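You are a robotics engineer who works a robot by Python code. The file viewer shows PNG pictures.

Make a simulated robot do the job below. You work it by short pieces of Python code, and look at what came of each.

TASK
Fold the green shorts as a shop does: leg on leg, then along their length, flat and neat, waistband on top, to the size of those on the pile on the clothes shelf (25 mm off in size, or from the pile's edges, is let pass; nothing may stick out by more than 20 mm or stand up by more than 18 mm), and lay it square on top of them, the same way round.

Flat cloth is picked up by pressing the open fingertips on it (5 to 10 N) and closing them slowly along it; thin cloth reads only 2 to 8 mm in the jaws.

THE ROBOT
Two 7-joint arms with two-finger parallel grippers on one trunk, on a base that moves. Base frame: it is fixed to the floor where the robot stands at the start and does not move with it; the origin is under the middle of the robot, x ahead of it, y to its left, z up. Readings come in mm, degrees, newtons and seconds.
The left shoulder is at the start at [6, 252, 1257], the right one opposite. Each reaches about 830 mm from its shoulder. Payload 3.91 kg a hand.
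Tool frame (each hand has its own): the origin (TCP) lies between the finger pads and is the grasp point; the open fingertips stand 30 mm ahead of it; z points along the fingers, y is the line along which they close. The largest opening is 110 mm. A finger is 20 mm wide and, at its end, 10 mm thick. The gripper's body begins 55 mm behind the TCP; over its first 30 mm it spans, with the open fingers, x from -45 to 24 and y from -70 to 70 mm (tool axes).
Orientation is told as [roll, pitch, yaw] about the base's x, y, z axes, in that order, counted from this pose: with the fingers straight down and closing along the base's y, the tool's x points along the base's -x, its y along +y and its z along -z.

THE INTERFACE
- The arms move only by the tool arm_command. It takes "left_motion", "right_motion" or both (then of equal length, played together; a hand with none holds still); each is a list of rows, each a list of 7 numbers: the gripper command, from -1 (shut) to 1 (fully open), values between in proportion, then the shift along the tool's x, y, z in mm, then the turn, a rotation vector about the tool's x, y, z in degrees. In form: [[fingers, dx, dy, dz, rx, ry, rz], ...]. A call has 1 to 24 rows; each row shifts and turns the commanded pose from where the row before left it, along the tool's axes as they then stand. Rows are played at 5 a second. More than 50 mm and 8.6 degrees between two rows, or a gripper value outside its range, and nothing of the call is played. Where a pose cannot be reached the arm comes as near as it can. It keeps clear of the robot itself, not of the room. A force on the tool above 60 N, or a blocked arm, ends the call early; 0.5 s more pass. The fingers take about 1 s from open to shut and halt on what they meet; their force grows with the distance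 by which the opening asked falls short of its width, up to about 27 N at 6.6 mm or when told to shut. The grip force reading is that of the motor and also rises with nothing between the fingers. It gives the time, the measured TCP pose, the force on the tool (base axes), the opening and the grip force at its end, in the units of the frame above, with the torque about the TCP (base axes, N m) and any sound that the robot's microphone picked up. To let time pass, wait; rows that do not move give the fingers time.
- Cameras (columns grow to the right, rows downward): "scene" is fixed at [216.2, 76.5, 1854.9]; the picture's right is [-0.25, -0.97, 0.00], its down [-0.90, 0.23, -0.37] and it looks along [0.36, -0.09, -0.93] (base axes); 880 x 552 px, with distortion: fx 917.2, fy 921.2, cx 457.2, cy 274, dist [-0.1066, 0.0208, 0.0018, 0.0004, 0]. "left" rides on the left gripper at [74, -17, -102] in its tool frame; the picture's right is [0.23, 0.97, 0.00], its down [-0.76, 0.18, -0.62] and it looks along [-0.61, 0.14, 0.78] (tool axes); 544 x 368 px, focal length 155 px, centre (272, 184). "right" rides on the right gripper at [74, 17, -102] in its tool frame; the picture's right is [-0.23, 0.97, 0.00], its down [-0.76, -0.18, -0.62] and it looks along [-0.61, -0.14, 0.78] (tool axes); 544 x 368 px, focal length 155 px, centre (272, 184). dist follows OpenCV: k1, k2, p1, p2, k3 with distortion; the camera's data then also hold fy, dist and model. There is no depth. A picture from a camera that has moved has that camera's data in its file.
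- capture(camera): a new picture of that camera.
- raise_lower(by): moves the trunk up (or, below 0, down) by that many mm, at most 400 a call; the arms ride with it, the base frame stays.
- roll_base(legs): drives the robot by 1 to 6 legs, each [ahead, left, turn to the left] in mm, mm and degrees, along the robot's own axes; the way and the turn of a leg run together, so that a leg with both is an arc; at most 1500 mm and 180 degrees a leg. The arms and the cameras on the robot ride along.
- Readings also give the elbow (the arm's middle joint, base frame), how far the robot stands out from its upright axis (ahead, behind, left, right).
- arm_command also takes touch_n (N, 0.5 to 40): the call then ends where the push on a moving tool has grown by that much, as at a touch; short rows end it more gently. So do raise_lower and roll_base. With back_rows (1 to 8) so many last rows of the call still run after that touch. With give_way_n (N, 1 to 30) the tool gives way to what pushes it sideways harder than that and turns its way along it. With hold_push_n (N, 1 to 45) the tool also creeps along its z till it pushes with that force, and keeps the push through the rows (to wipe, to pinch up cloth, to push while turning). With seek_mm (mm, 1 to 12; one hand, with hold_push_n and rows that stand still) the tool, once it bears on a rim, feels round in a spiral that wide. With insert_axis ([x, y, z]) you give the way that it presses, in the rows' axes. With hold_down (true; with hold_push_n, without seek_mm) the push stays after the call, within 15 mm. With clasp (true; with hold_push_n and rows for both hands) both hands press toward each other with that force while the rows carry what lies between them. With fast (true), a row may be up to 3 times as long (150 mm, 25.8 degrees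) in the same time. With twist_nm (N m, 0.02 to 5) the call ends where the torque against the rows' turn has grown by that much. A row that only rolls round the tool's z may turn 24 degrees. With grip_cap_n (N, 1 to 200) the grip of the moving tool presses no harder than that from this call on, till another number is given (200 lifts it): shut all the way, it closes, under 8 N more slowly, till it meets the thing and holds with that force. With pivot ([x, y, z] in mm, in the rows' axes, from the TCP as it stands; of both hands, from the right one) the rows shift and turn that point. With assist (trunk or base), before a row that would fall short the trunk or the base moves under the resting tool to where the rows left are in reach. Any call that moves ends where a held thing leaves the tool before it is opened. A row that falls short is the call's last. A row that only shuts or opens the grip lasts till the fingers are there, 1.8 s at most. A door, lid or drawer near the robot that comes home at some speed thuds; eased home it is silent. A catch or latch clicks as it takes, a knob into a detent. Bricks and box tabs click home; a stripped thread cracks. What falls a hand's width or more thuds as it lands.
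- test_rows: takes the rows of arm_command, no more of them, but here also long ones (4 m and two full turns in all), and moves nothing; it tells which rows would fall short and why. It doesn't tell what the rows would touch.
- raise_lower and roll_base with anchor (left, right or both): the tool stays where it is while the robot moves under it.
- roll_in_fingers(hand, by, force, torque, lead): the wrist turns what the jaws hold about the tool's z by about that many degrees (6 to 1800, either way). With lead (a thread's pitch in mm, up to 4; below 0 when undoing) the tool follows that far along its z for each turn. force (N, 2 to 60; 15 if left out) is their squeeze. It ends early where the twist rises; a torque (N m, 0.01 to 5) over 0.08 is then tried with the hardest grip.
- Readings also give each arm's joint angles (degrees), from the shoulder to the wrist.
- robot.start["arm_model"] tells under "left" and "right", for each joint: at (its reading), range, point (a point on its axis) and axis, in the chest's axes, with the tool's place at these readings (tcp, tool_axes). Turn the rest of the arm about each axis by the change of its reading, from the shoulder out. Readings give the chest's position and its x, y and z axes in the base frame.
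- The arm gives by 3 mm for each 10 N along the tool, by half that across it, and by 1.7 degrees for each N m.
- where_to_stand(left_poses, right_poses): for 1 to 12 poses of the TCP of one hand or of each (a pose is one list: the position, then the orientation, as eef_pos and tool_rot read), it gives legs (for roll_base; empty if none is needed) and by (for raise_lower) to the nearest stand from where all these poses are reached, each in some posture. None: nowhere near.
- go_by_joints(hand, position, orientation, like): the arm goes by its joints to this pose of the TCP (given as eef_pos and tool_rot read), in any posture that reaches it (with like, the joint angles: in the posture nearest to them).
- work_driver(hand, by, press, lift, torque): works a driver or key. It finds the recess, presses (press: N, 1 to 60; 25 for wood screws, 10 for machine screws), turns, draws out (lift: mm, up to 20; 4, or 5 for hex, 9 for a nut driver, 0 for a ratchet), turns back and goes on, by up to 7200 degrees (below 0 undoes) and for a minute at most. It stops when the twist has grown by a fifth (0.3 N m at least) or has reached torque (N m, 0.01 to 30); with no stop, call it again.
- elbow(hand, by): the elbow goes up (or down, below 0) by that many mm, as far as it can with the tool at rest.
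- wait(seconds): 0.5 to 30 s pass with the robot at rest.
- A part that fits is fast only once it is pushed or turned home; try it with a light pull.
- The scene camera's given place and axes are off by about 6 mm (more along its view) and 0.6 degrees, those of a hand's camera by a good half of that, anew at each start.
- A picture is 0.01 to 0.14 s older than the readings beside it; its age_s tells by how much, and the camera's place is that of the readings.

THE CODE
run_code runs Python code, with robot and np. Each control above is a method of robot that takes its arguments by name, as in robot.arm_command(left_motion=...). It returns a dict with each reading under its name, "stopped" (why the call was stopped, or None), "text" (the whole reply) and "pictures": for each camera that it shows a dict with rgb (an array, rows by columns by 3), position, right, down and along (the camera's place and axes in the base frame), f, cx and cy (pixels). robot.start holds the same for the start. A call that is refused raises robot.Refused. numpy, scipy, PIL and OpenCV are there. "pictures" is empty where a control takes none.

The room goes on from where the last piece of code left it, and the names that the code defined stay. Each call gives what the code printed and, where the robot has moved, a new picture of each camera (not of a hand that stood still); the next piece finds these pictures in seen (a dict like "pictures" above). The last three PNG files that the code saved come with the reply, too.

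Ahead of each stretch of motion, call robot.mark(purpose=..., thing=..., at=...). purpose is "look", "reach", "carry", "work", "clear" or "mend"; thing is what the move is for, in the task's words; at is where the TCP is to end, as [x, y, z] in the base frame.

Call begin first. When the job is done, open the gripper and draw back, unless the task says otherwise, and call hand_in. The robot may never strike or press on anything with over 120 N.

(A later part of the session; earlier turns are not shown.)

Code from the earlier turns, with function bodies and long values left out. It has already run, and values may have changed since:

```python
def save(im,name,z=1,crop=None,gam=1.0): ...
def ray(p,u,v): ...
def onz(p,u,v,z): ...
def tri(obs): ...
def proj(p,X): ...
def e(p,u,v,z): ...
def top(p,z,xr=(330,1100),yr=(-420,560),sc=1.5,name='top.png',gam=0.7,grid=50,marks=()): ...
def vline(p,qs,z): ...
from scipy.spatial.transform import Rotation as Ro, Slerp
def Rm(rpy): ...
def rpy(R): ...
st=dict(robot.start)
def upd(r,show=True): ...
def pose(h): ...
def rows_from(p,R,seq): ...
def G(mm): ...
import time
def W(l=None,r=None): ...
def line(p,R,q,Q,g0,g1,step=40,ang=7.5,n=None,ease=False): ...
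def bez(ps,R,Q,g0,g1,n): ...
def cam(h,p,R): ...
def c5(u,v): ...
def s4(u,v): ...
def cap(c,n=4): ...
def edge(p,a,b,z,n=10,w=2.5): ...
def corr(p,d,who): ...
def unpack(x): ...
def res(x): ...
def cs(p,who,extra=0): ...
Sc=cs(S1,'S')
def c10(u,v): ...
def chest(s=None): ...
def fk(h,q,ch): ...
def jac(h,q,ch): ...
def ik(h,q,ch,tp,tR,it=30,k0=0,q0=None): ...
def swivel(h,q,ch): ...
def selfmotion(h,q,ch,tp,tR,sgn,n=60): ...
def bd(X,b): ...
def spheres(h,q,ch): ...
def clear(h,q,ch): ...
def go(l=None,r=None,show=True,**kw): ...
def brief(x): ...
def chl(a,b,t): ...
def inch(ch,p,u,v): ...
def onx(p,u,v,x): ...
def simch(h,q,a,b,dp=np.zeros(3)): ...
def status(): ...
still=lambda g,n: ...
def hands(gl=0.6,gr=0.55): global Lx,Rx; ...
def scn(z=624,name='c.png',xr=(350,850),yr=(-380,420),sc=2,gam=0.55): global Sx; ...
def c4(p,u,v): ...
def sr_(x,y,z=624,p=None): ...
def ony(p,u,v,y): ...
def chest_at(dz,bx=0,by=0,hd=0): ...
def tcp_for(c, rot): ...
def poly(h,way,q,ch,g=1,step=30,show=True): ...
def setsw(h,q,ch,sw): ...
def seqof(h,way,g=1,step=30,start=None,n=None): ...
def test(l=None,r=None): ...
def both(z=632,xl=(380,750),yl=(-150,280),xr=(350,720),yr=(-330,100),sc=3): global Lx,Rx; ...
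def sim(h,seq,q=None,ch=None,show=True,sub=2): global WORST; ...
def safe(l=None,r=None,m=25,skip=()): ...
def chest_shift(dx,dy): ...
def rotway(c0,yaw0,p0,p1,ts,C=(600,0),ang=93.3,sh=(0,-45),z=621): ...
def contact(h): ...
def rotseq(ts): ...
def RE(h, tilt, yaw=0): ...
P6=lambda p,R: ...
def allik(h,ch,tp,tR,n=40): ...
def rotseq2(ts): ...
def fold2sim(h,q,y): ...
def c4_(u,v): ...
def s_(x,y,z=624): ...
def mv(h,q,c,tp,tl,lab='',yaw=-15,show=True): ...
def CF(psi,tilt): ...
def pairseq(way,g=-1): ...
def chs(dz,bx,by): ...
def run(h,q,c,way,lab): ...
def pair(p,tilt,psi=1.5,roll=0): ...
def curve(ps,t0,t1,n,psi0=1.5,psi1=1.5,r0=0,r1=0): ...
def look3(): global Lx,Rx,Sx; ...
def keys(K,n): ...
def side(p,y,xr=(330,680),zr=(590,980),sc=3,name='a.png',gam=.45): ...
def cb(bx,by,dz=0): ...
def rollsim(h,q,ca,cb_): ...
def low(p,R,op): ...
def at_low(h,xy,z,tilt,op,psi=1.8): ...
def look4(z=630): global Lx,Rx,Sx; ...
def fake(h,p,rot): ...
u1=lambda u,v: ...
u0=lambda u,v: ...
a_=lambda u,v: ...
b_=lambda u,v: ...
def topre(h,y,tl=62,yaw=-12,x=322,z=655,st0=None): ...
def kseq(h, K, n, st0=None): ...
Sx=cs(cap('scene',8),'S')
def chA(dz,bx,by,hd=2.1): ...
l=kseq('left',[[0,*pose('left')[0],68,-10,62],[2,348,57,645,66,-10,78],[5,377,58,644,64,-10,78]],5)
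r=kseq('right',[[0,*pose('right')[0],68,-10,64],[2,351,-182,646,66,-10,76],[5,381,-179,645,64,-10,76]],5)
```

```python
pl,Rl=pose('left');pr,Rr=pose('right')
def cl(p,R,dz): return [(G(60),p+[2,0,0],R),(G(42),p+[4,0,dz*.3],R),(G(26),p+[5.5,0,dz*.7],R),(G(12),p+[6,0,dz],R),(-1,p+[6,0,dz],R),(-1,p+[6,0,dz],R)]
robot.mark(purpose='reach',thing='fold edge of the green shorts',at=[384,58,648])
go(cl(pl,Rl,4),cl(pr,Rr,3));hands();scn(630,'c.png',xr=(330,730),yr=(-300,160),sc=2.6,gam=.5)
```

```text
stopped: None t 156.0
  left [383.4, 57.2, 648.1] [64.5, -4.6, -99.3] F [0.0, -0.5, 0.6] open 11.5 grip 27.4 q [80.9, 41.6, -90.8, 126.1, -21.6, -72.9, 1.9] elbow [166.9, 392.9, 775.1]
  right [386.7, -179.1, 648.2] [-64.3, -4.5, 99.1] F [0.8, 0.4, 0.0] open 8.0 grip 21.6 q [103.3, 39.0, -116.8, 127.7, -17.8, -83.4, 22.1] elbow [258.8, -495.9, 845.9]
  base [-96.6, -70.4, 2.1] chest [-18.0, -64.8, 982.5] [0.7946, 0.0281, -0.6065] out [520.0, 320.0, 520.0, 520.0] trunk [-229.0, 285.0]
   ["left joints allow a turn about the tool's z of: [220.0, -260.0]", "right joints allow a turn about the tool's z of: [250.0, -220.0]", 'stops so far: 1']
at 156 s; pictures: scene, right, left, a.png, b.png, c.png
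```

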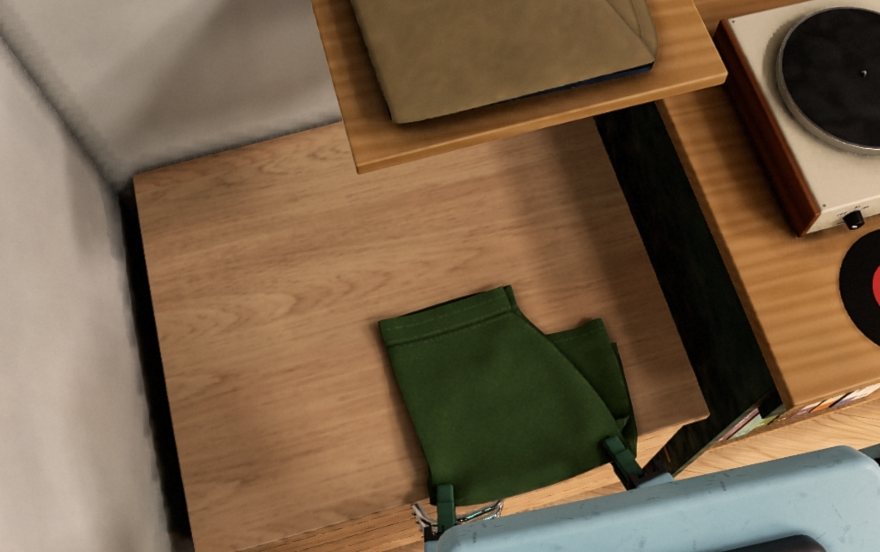

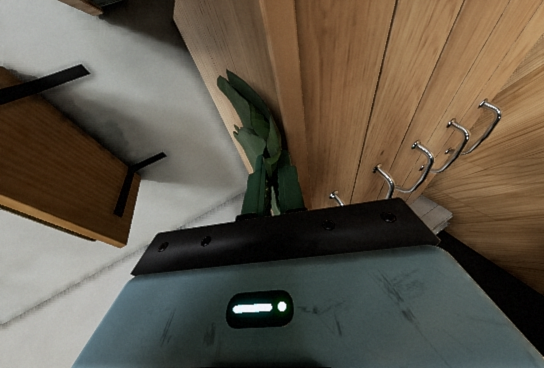

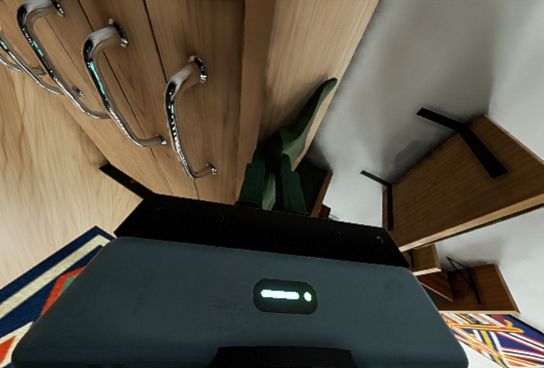

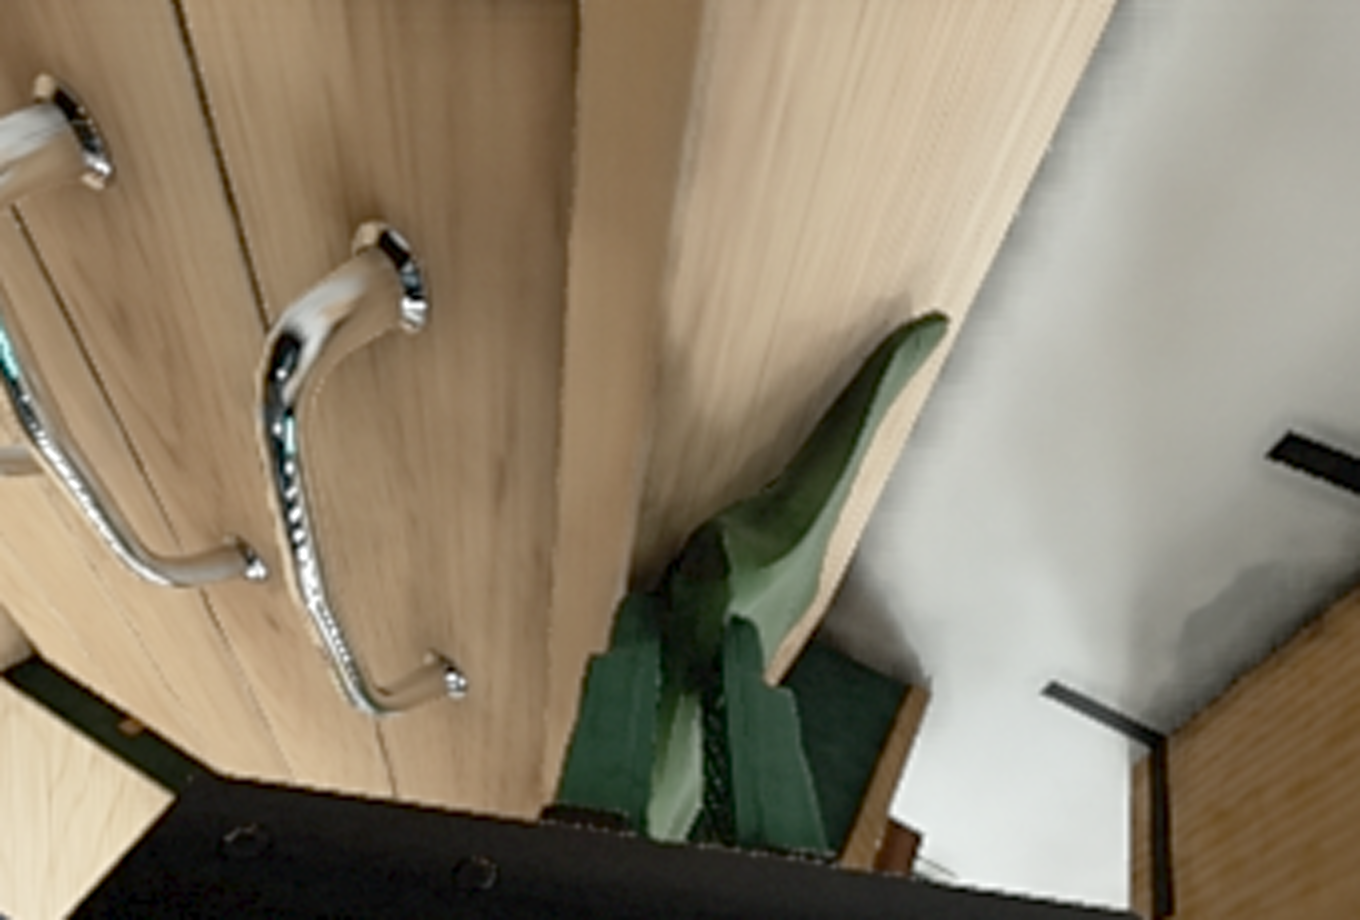

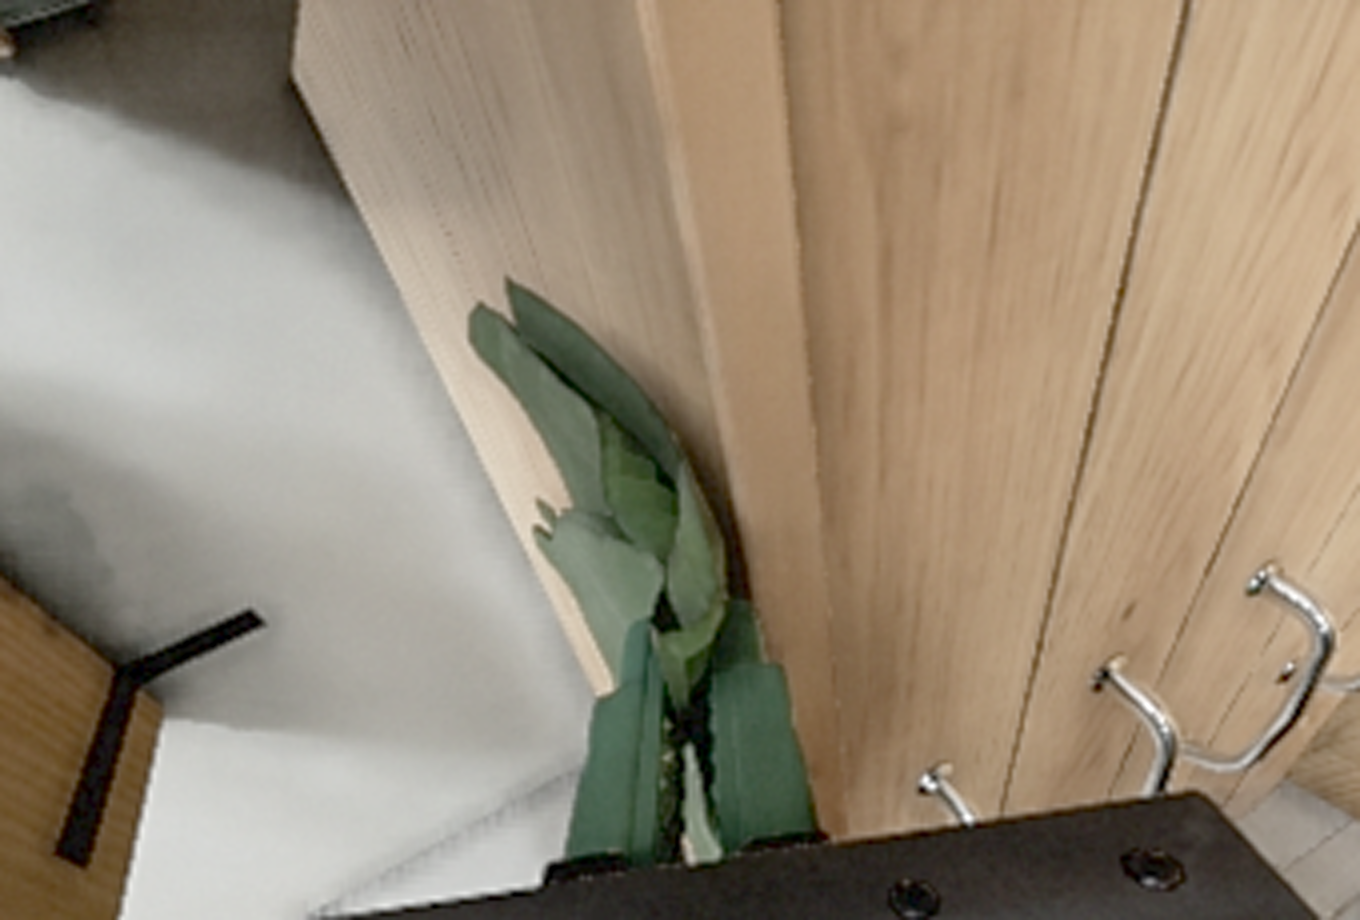

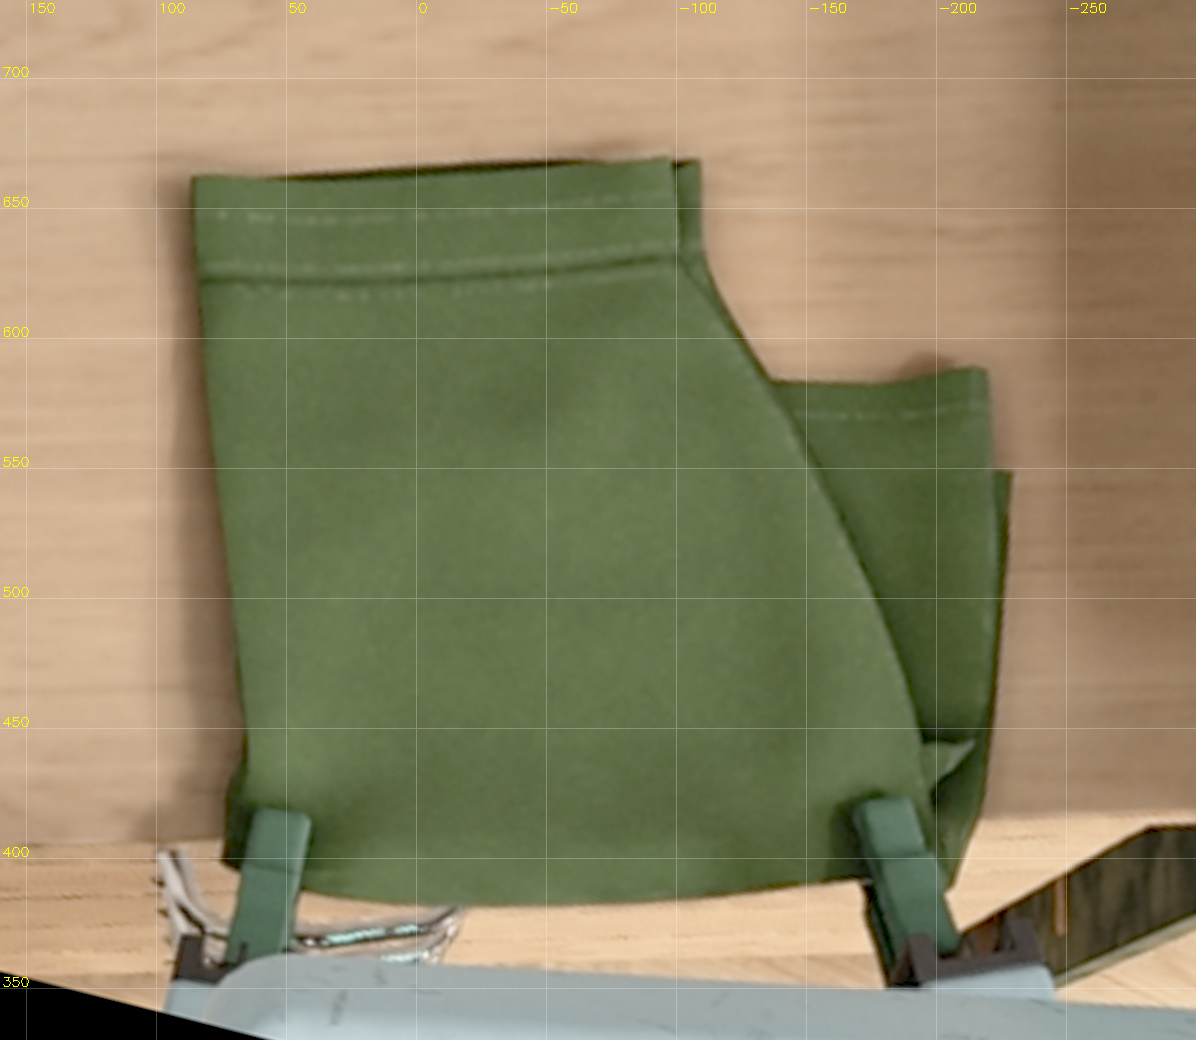

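```python
x=upd(robot.wait(seconds=0.5),False);brief(x)
Lx=cap('left',5);Rx=cap('right',5)
save(Rx['rgb'],'b.png',9,crop=(200,60,330,200),gam=.45);save(Lx['rgb'],'a.png',9,crop=(220,70,350,210),gam=.45)
```

```text
stopped: None t 156.5
  left [383.3, 57.2, 648.0] [64.5, -4.6, -99.3] F [0.1, -0.5, 0.8] open 11.5 grip 27.1 q [80.9, 41.6, -90.8, 126.1, -21.6, -72.9, 1.9] elbow [166.9, 392.9, 775.1]
  right [386.7, -179.0, 648.2] [-64.3, -4.5, 99.1] F [0.7, 0.2, -0.1] open 8.0 grip 21.5 q [103.2, 39.0, -116.8, 127.7, -17.8, -83.4, 22.1] elbow [258.8, -495.9, 845.9]
  base [-96.6, -70.4, 2.1] chest [-18.0, -64.8, 982.5] [0.7946, 0.0281, -0.6065] out [520.0, 320.0, 520.0, 520.0] trunk [-229.0, 285.0]
   ['stops so far: 1']
at 157 s; pictures: scene, b.png, a.png
```

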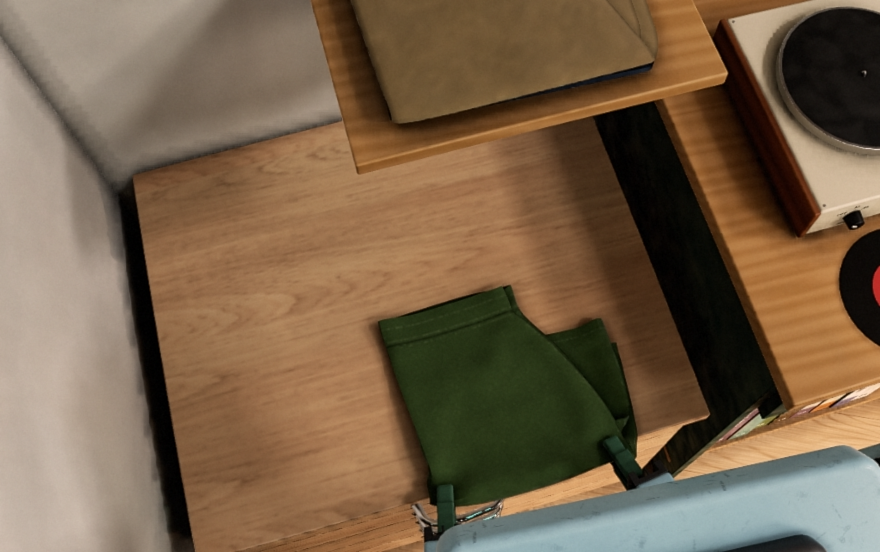

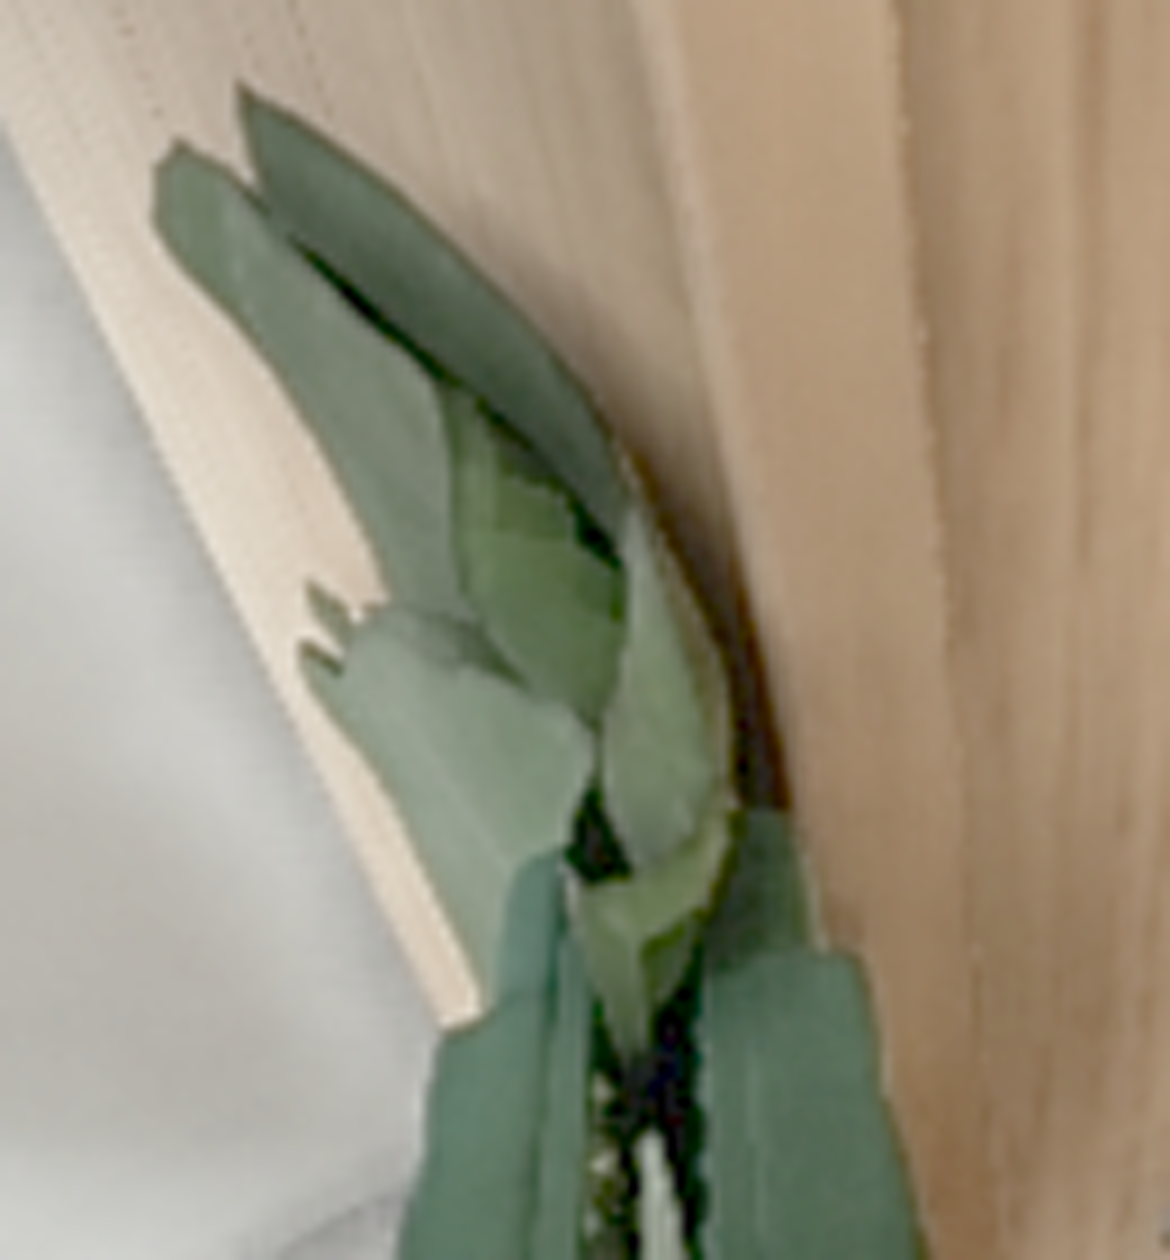

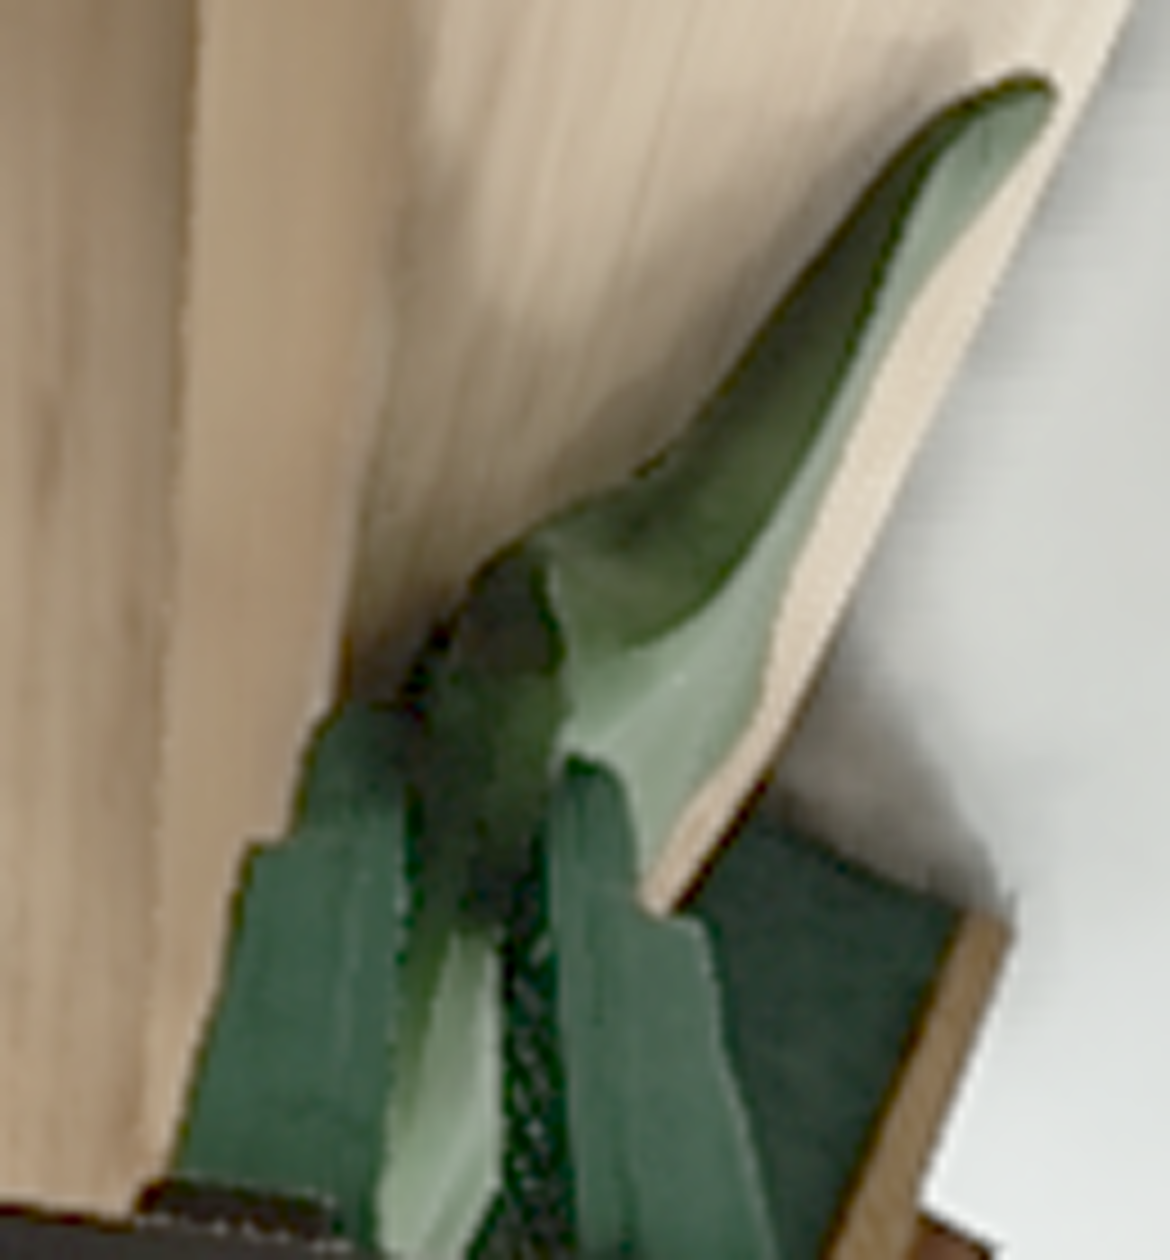

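```python
pr,Rr=pose('right');Q=RE('right',72,-10);tip=pr+Rr[:,2]*30
t1=tip+[0,0,6];t2=tip+[16,3,7]
Qm=RE('right',68,-10)
r=[(G(28),t1-Qm[:,2]*30,Qm),(G(30),t1+[0,0,2]-Q[:,2]*30,Q),(G(30),(t1+t2)/2+[0,0,2]-Q[:,2]*30,Q),(G(30),t2+[0,0,1]-Q[:,2]*30,Q),(G(16),t2-[0,0,3]-Q[:,2]*30,Q),(-1,t2-[0,0,5]-Q[:,2]*30,Q),(-1,t2-[0,0,5]-Q[:,2]*30,Q)]
for g,p,R in r: print(p.round(0),low(p,R,max(8,55*(g+1))).round(0))
robot.mark(purpose='mend',thing='fold edge of the green shorts: grip deeper',at=[float(v) for v in r[-1][1].round(0)])
go(None,r)
Rx=cap('right',5);save(Rx['rgb'],'b.png',9,crop=(200,60,330,200),gam=.45);scn(635,'c.png',xr=(330,730),yr=(-300,160),sc=2.6,gam=.5)
```

```text
[ 386. -179.  652.] [ 406. -184.  618.]
[ 385. -179.  652.] [ 407. -184.  619.]
[ 393. -177.  653.] [ 415. -182.  619.]
[ 401. -176.  652.] [ 423. -181.  619.]
[ 401. -176.  648.] [ 425. -181.  622.]
[ 401. -176.  646.] [ 427. -181.  623.]
[ 401. -176.  646.] [ 427. -181.  623.]
stopped: None t 158.3
  left [383.3, 57.1, 647.9] [64.4, -4.6, -99.3] F [0.1, -0.7, 0.5] open 11.5 grip 27.4 q [80.8, 41.6, -90.9, 126.0, -21.6, -72.8, 2.0] elbow [166.0, 393.1, 775.9]
  right [401.1, -175.1, 646.1] [-72.3, -3.1, 99.3] F [-0.2, 0.0, 0.4] open 8.4 grip 26.6 q [101.3, 36.7, -118.2, 122.6, -26.9, -85.4, 24.1] elbow [261.0, -485.0, 834.9]
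  base [-96.6, -70.4, 2.1] chest [-18.1, -64.8, 983.2] [0.795, 0.0281, -0.606] out [530.0, 320.0, 520.0, 500.0] trunk [-229.0, 285.0]
   ["right joints allow a turn about the tool's z of: [250.0, -220.0]", 'stops so far: 1']
at 158 s; pictures: scene, right, b.png, c.png
```

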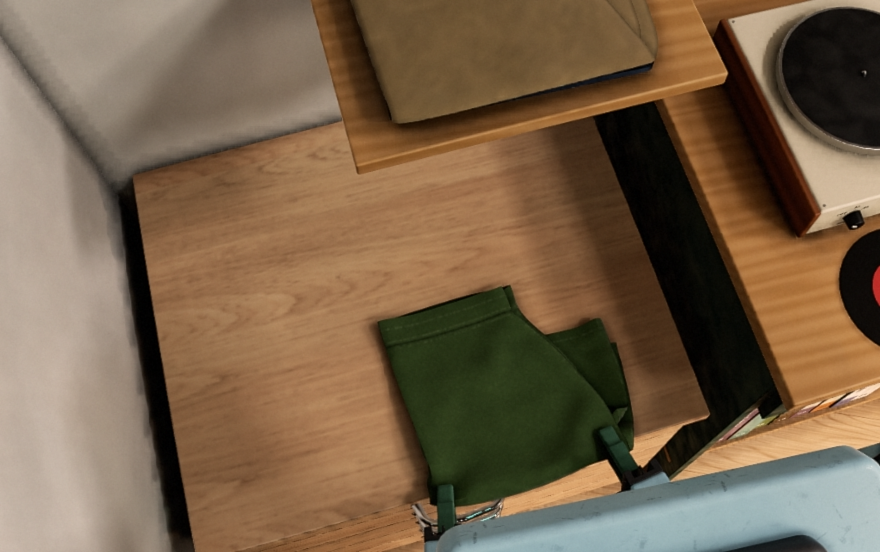

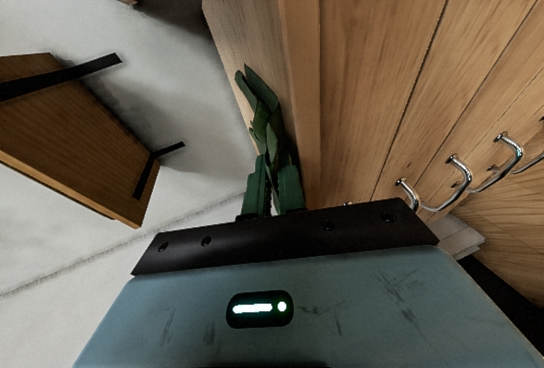

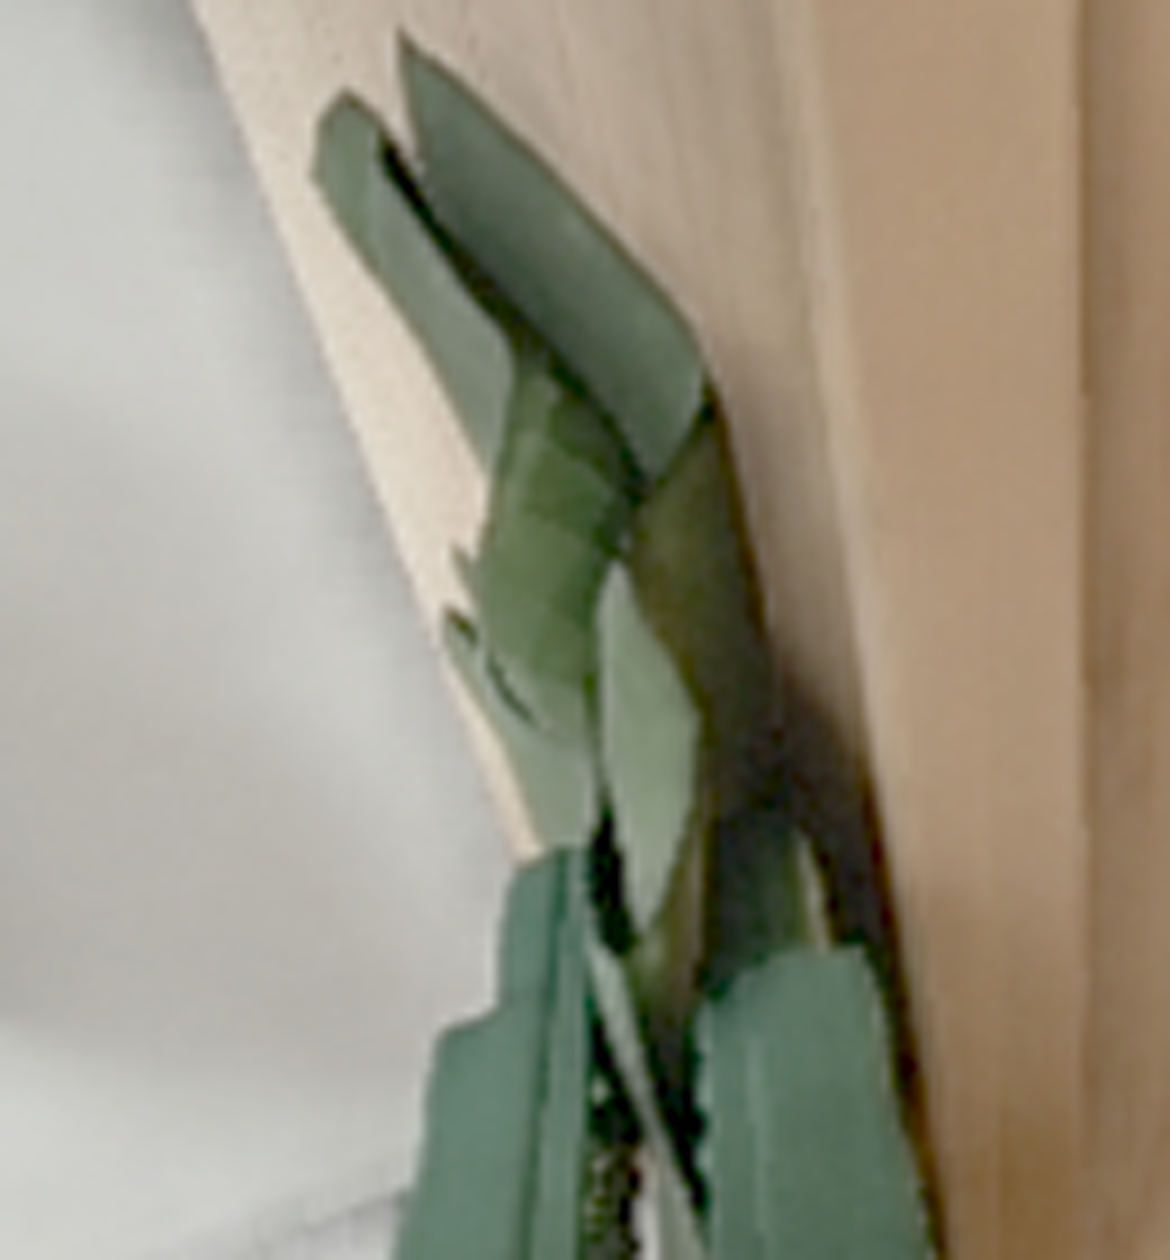

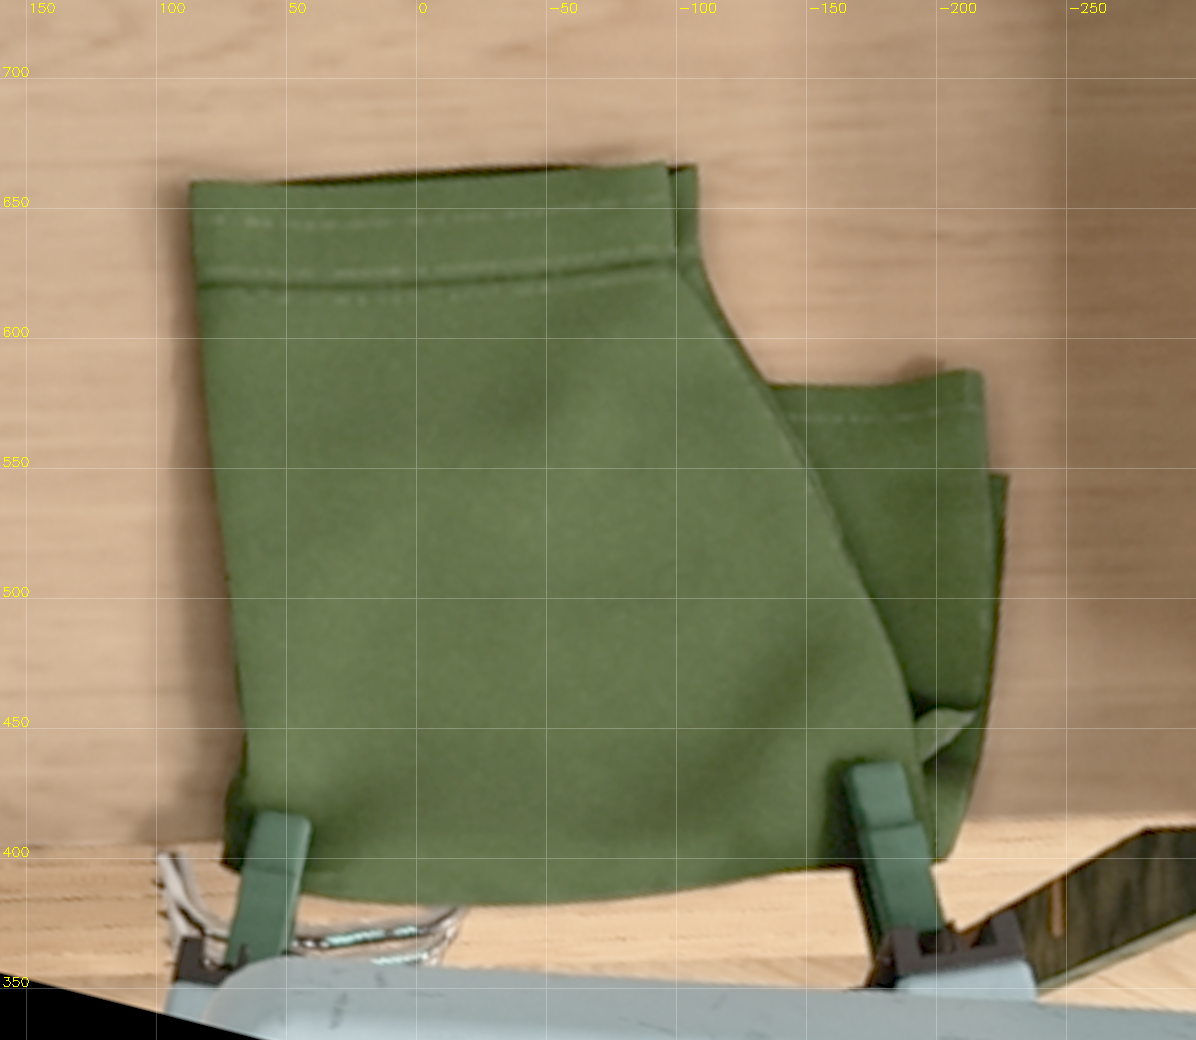

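```python
robot.mark(purpose='carry',thing='folded green shorts',at=[383,57,826])
x=upd(robot.raise_lower(by=175),False);brief(x);status()
hands();scn(635,'c.png',xr=(330,730),yr=(-300,160),sc=2.6,gam=.5)
```

```text
stopped: None t 161.1
  left [383.1, 57.5, 821.9] [64.4, -4.4, -99.3] F [0.5, -1.0, -0.5] open 11.5 grip 27.0 q [46.0, 34.6, -58.5, 122.2, -18.7, -62.0, -23.5] elbow [63.0, 358.0, 873.8]
  right [401.0, -176.1, 819.5] [-72.3, -3.1, 99.4] F [0.6, 0.7, -1.5] open 8.4 grip 26.8 q [50.7, 37.8, -67.5, 119.0, -32.4, -63.2, -8.4] elbow [108.1, -495.0, 891.0]
  base [-96.6, -70.4, 2.1] chest [-51.2, -65.9, 1149.7] [0.8952, 0.0317, -0.4446] out [530.0, 290.0, 500.0, 510.0] trunk [-404.0, 110.0]
   ['stops so far: 1']
left sw 48 [(160, 'frame', 'fore'), (198, 'table', 'body'), (208, 'lwall', 'fore')]
right sw 56 [(109, 'cab', 'cam'), (179, 'table', 'body'), (256, 'handles', 'body')]
at 164 s; pictures: scene, right, left, a.png, b.png, c.png
```

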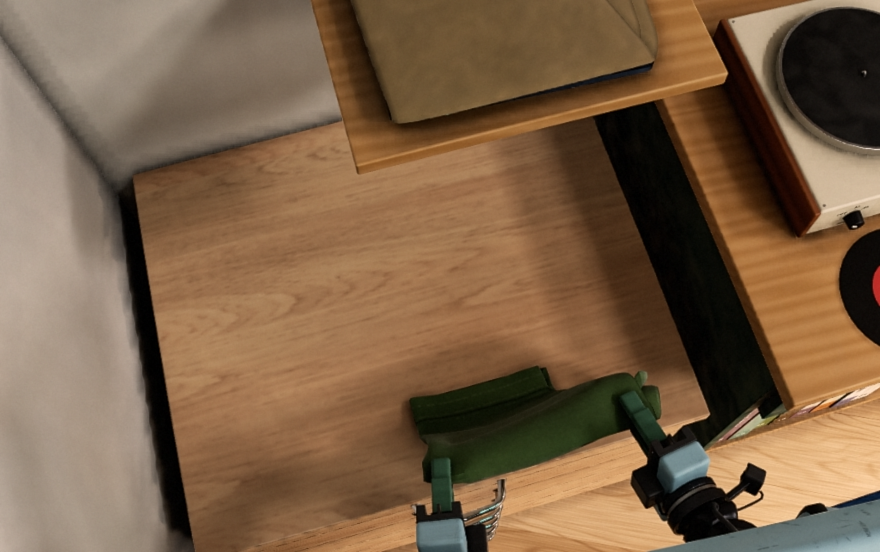

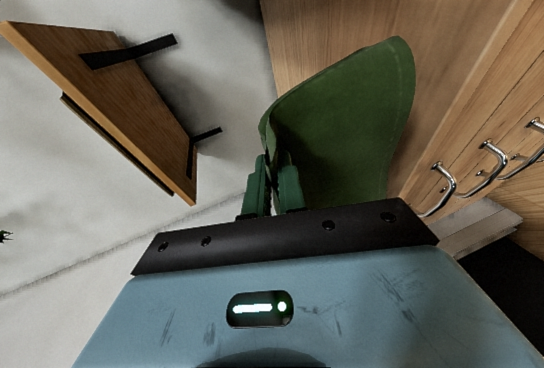

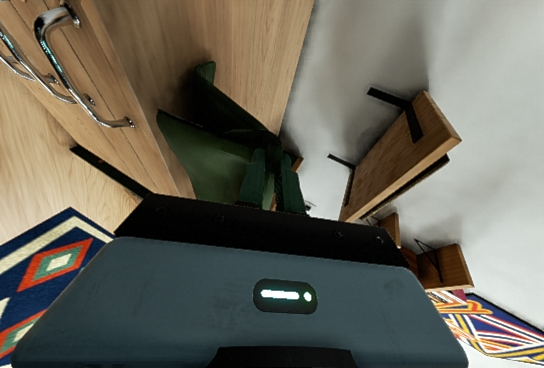

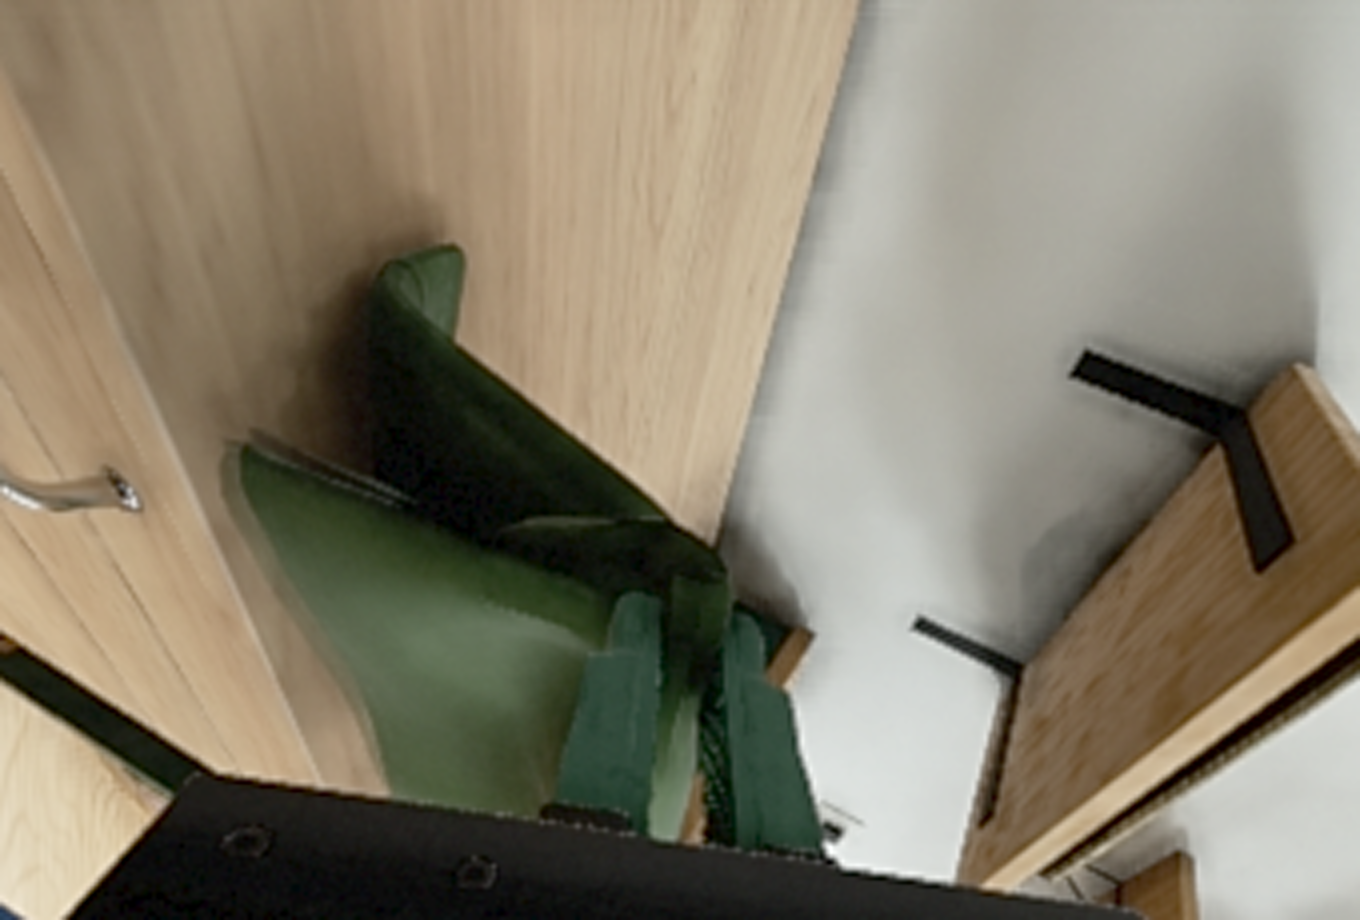

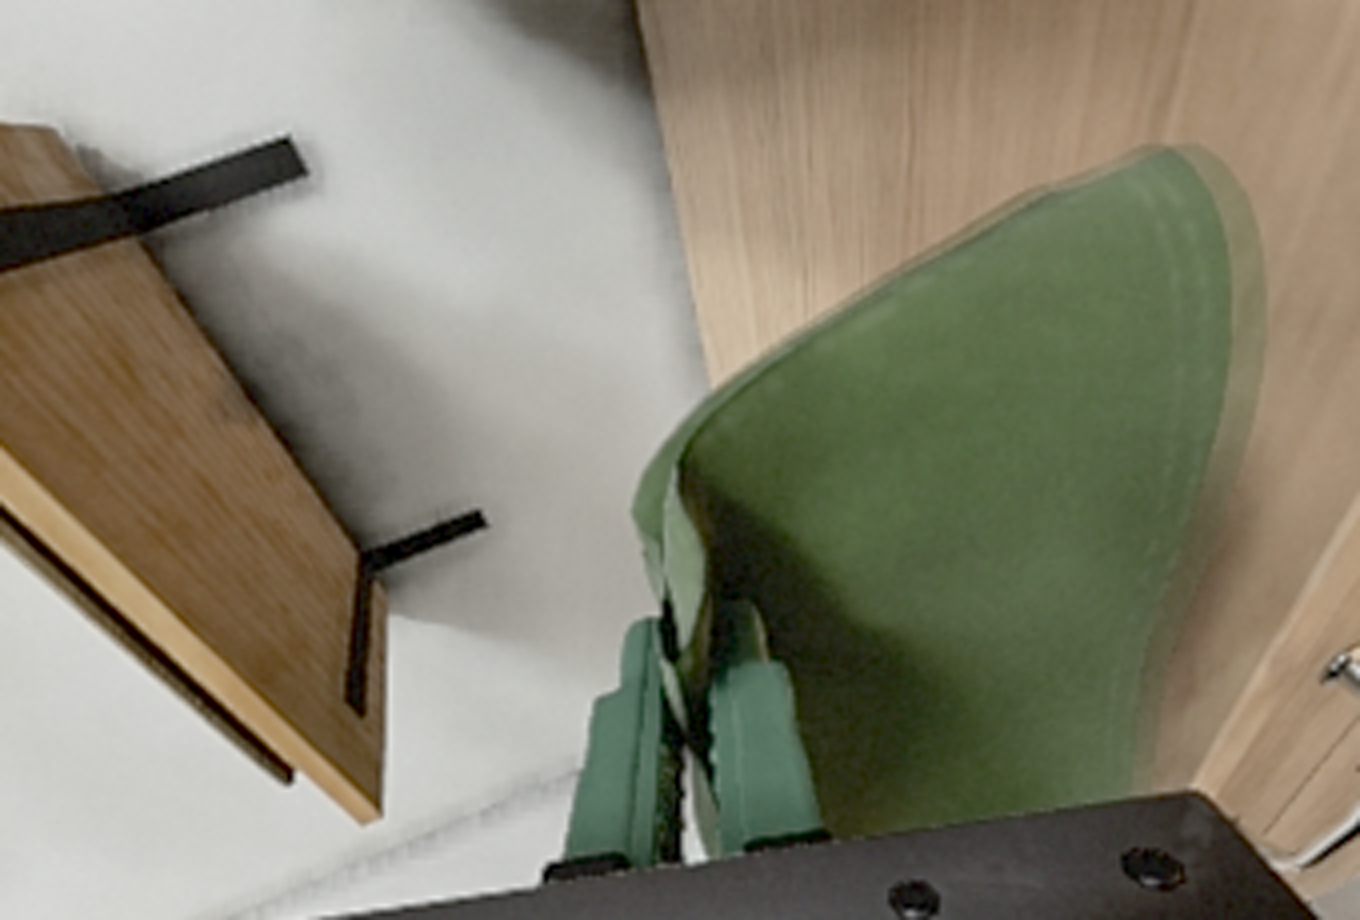

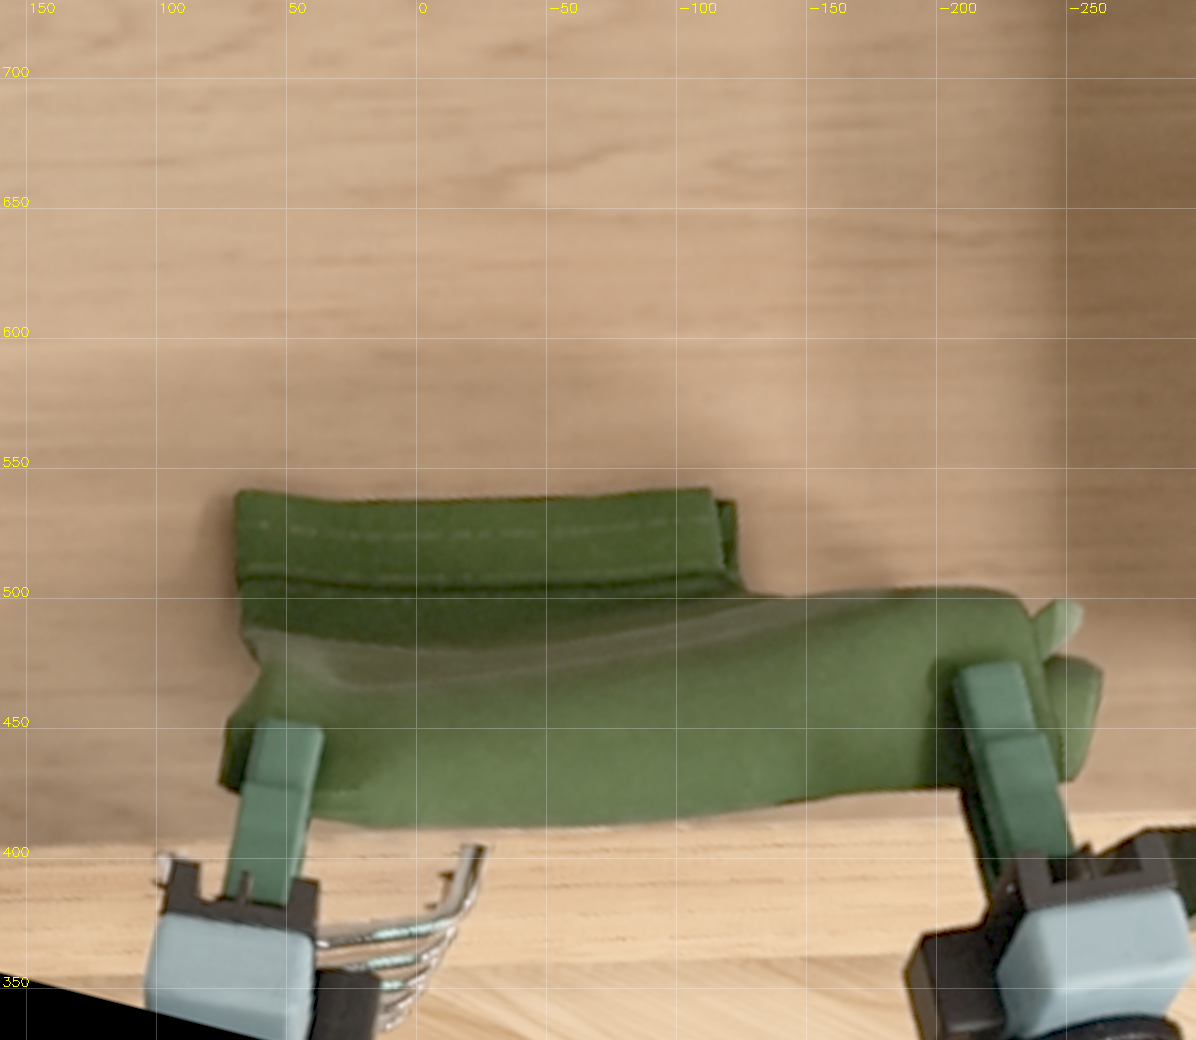

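```python
time.sleep(2)
Lx=cap('left',1);Rx=cap('right',1);Lc=cs(Lx,'L');Rc=cs(Rx,'R')
side(Lc,50,xr=(370,600),zr=(600,850),sc=4,name='a.png',gam=.35);side(Rc,-222,xr=(370,600),zr=(600,850),sc=4,name='b.png',gam=.4)
save(Lx['rgb'],'c.png',8,crop=(140,50,300,190),gam=.35)
```

```text
at 164 s; pictures: a.png, b.png, c.png
```

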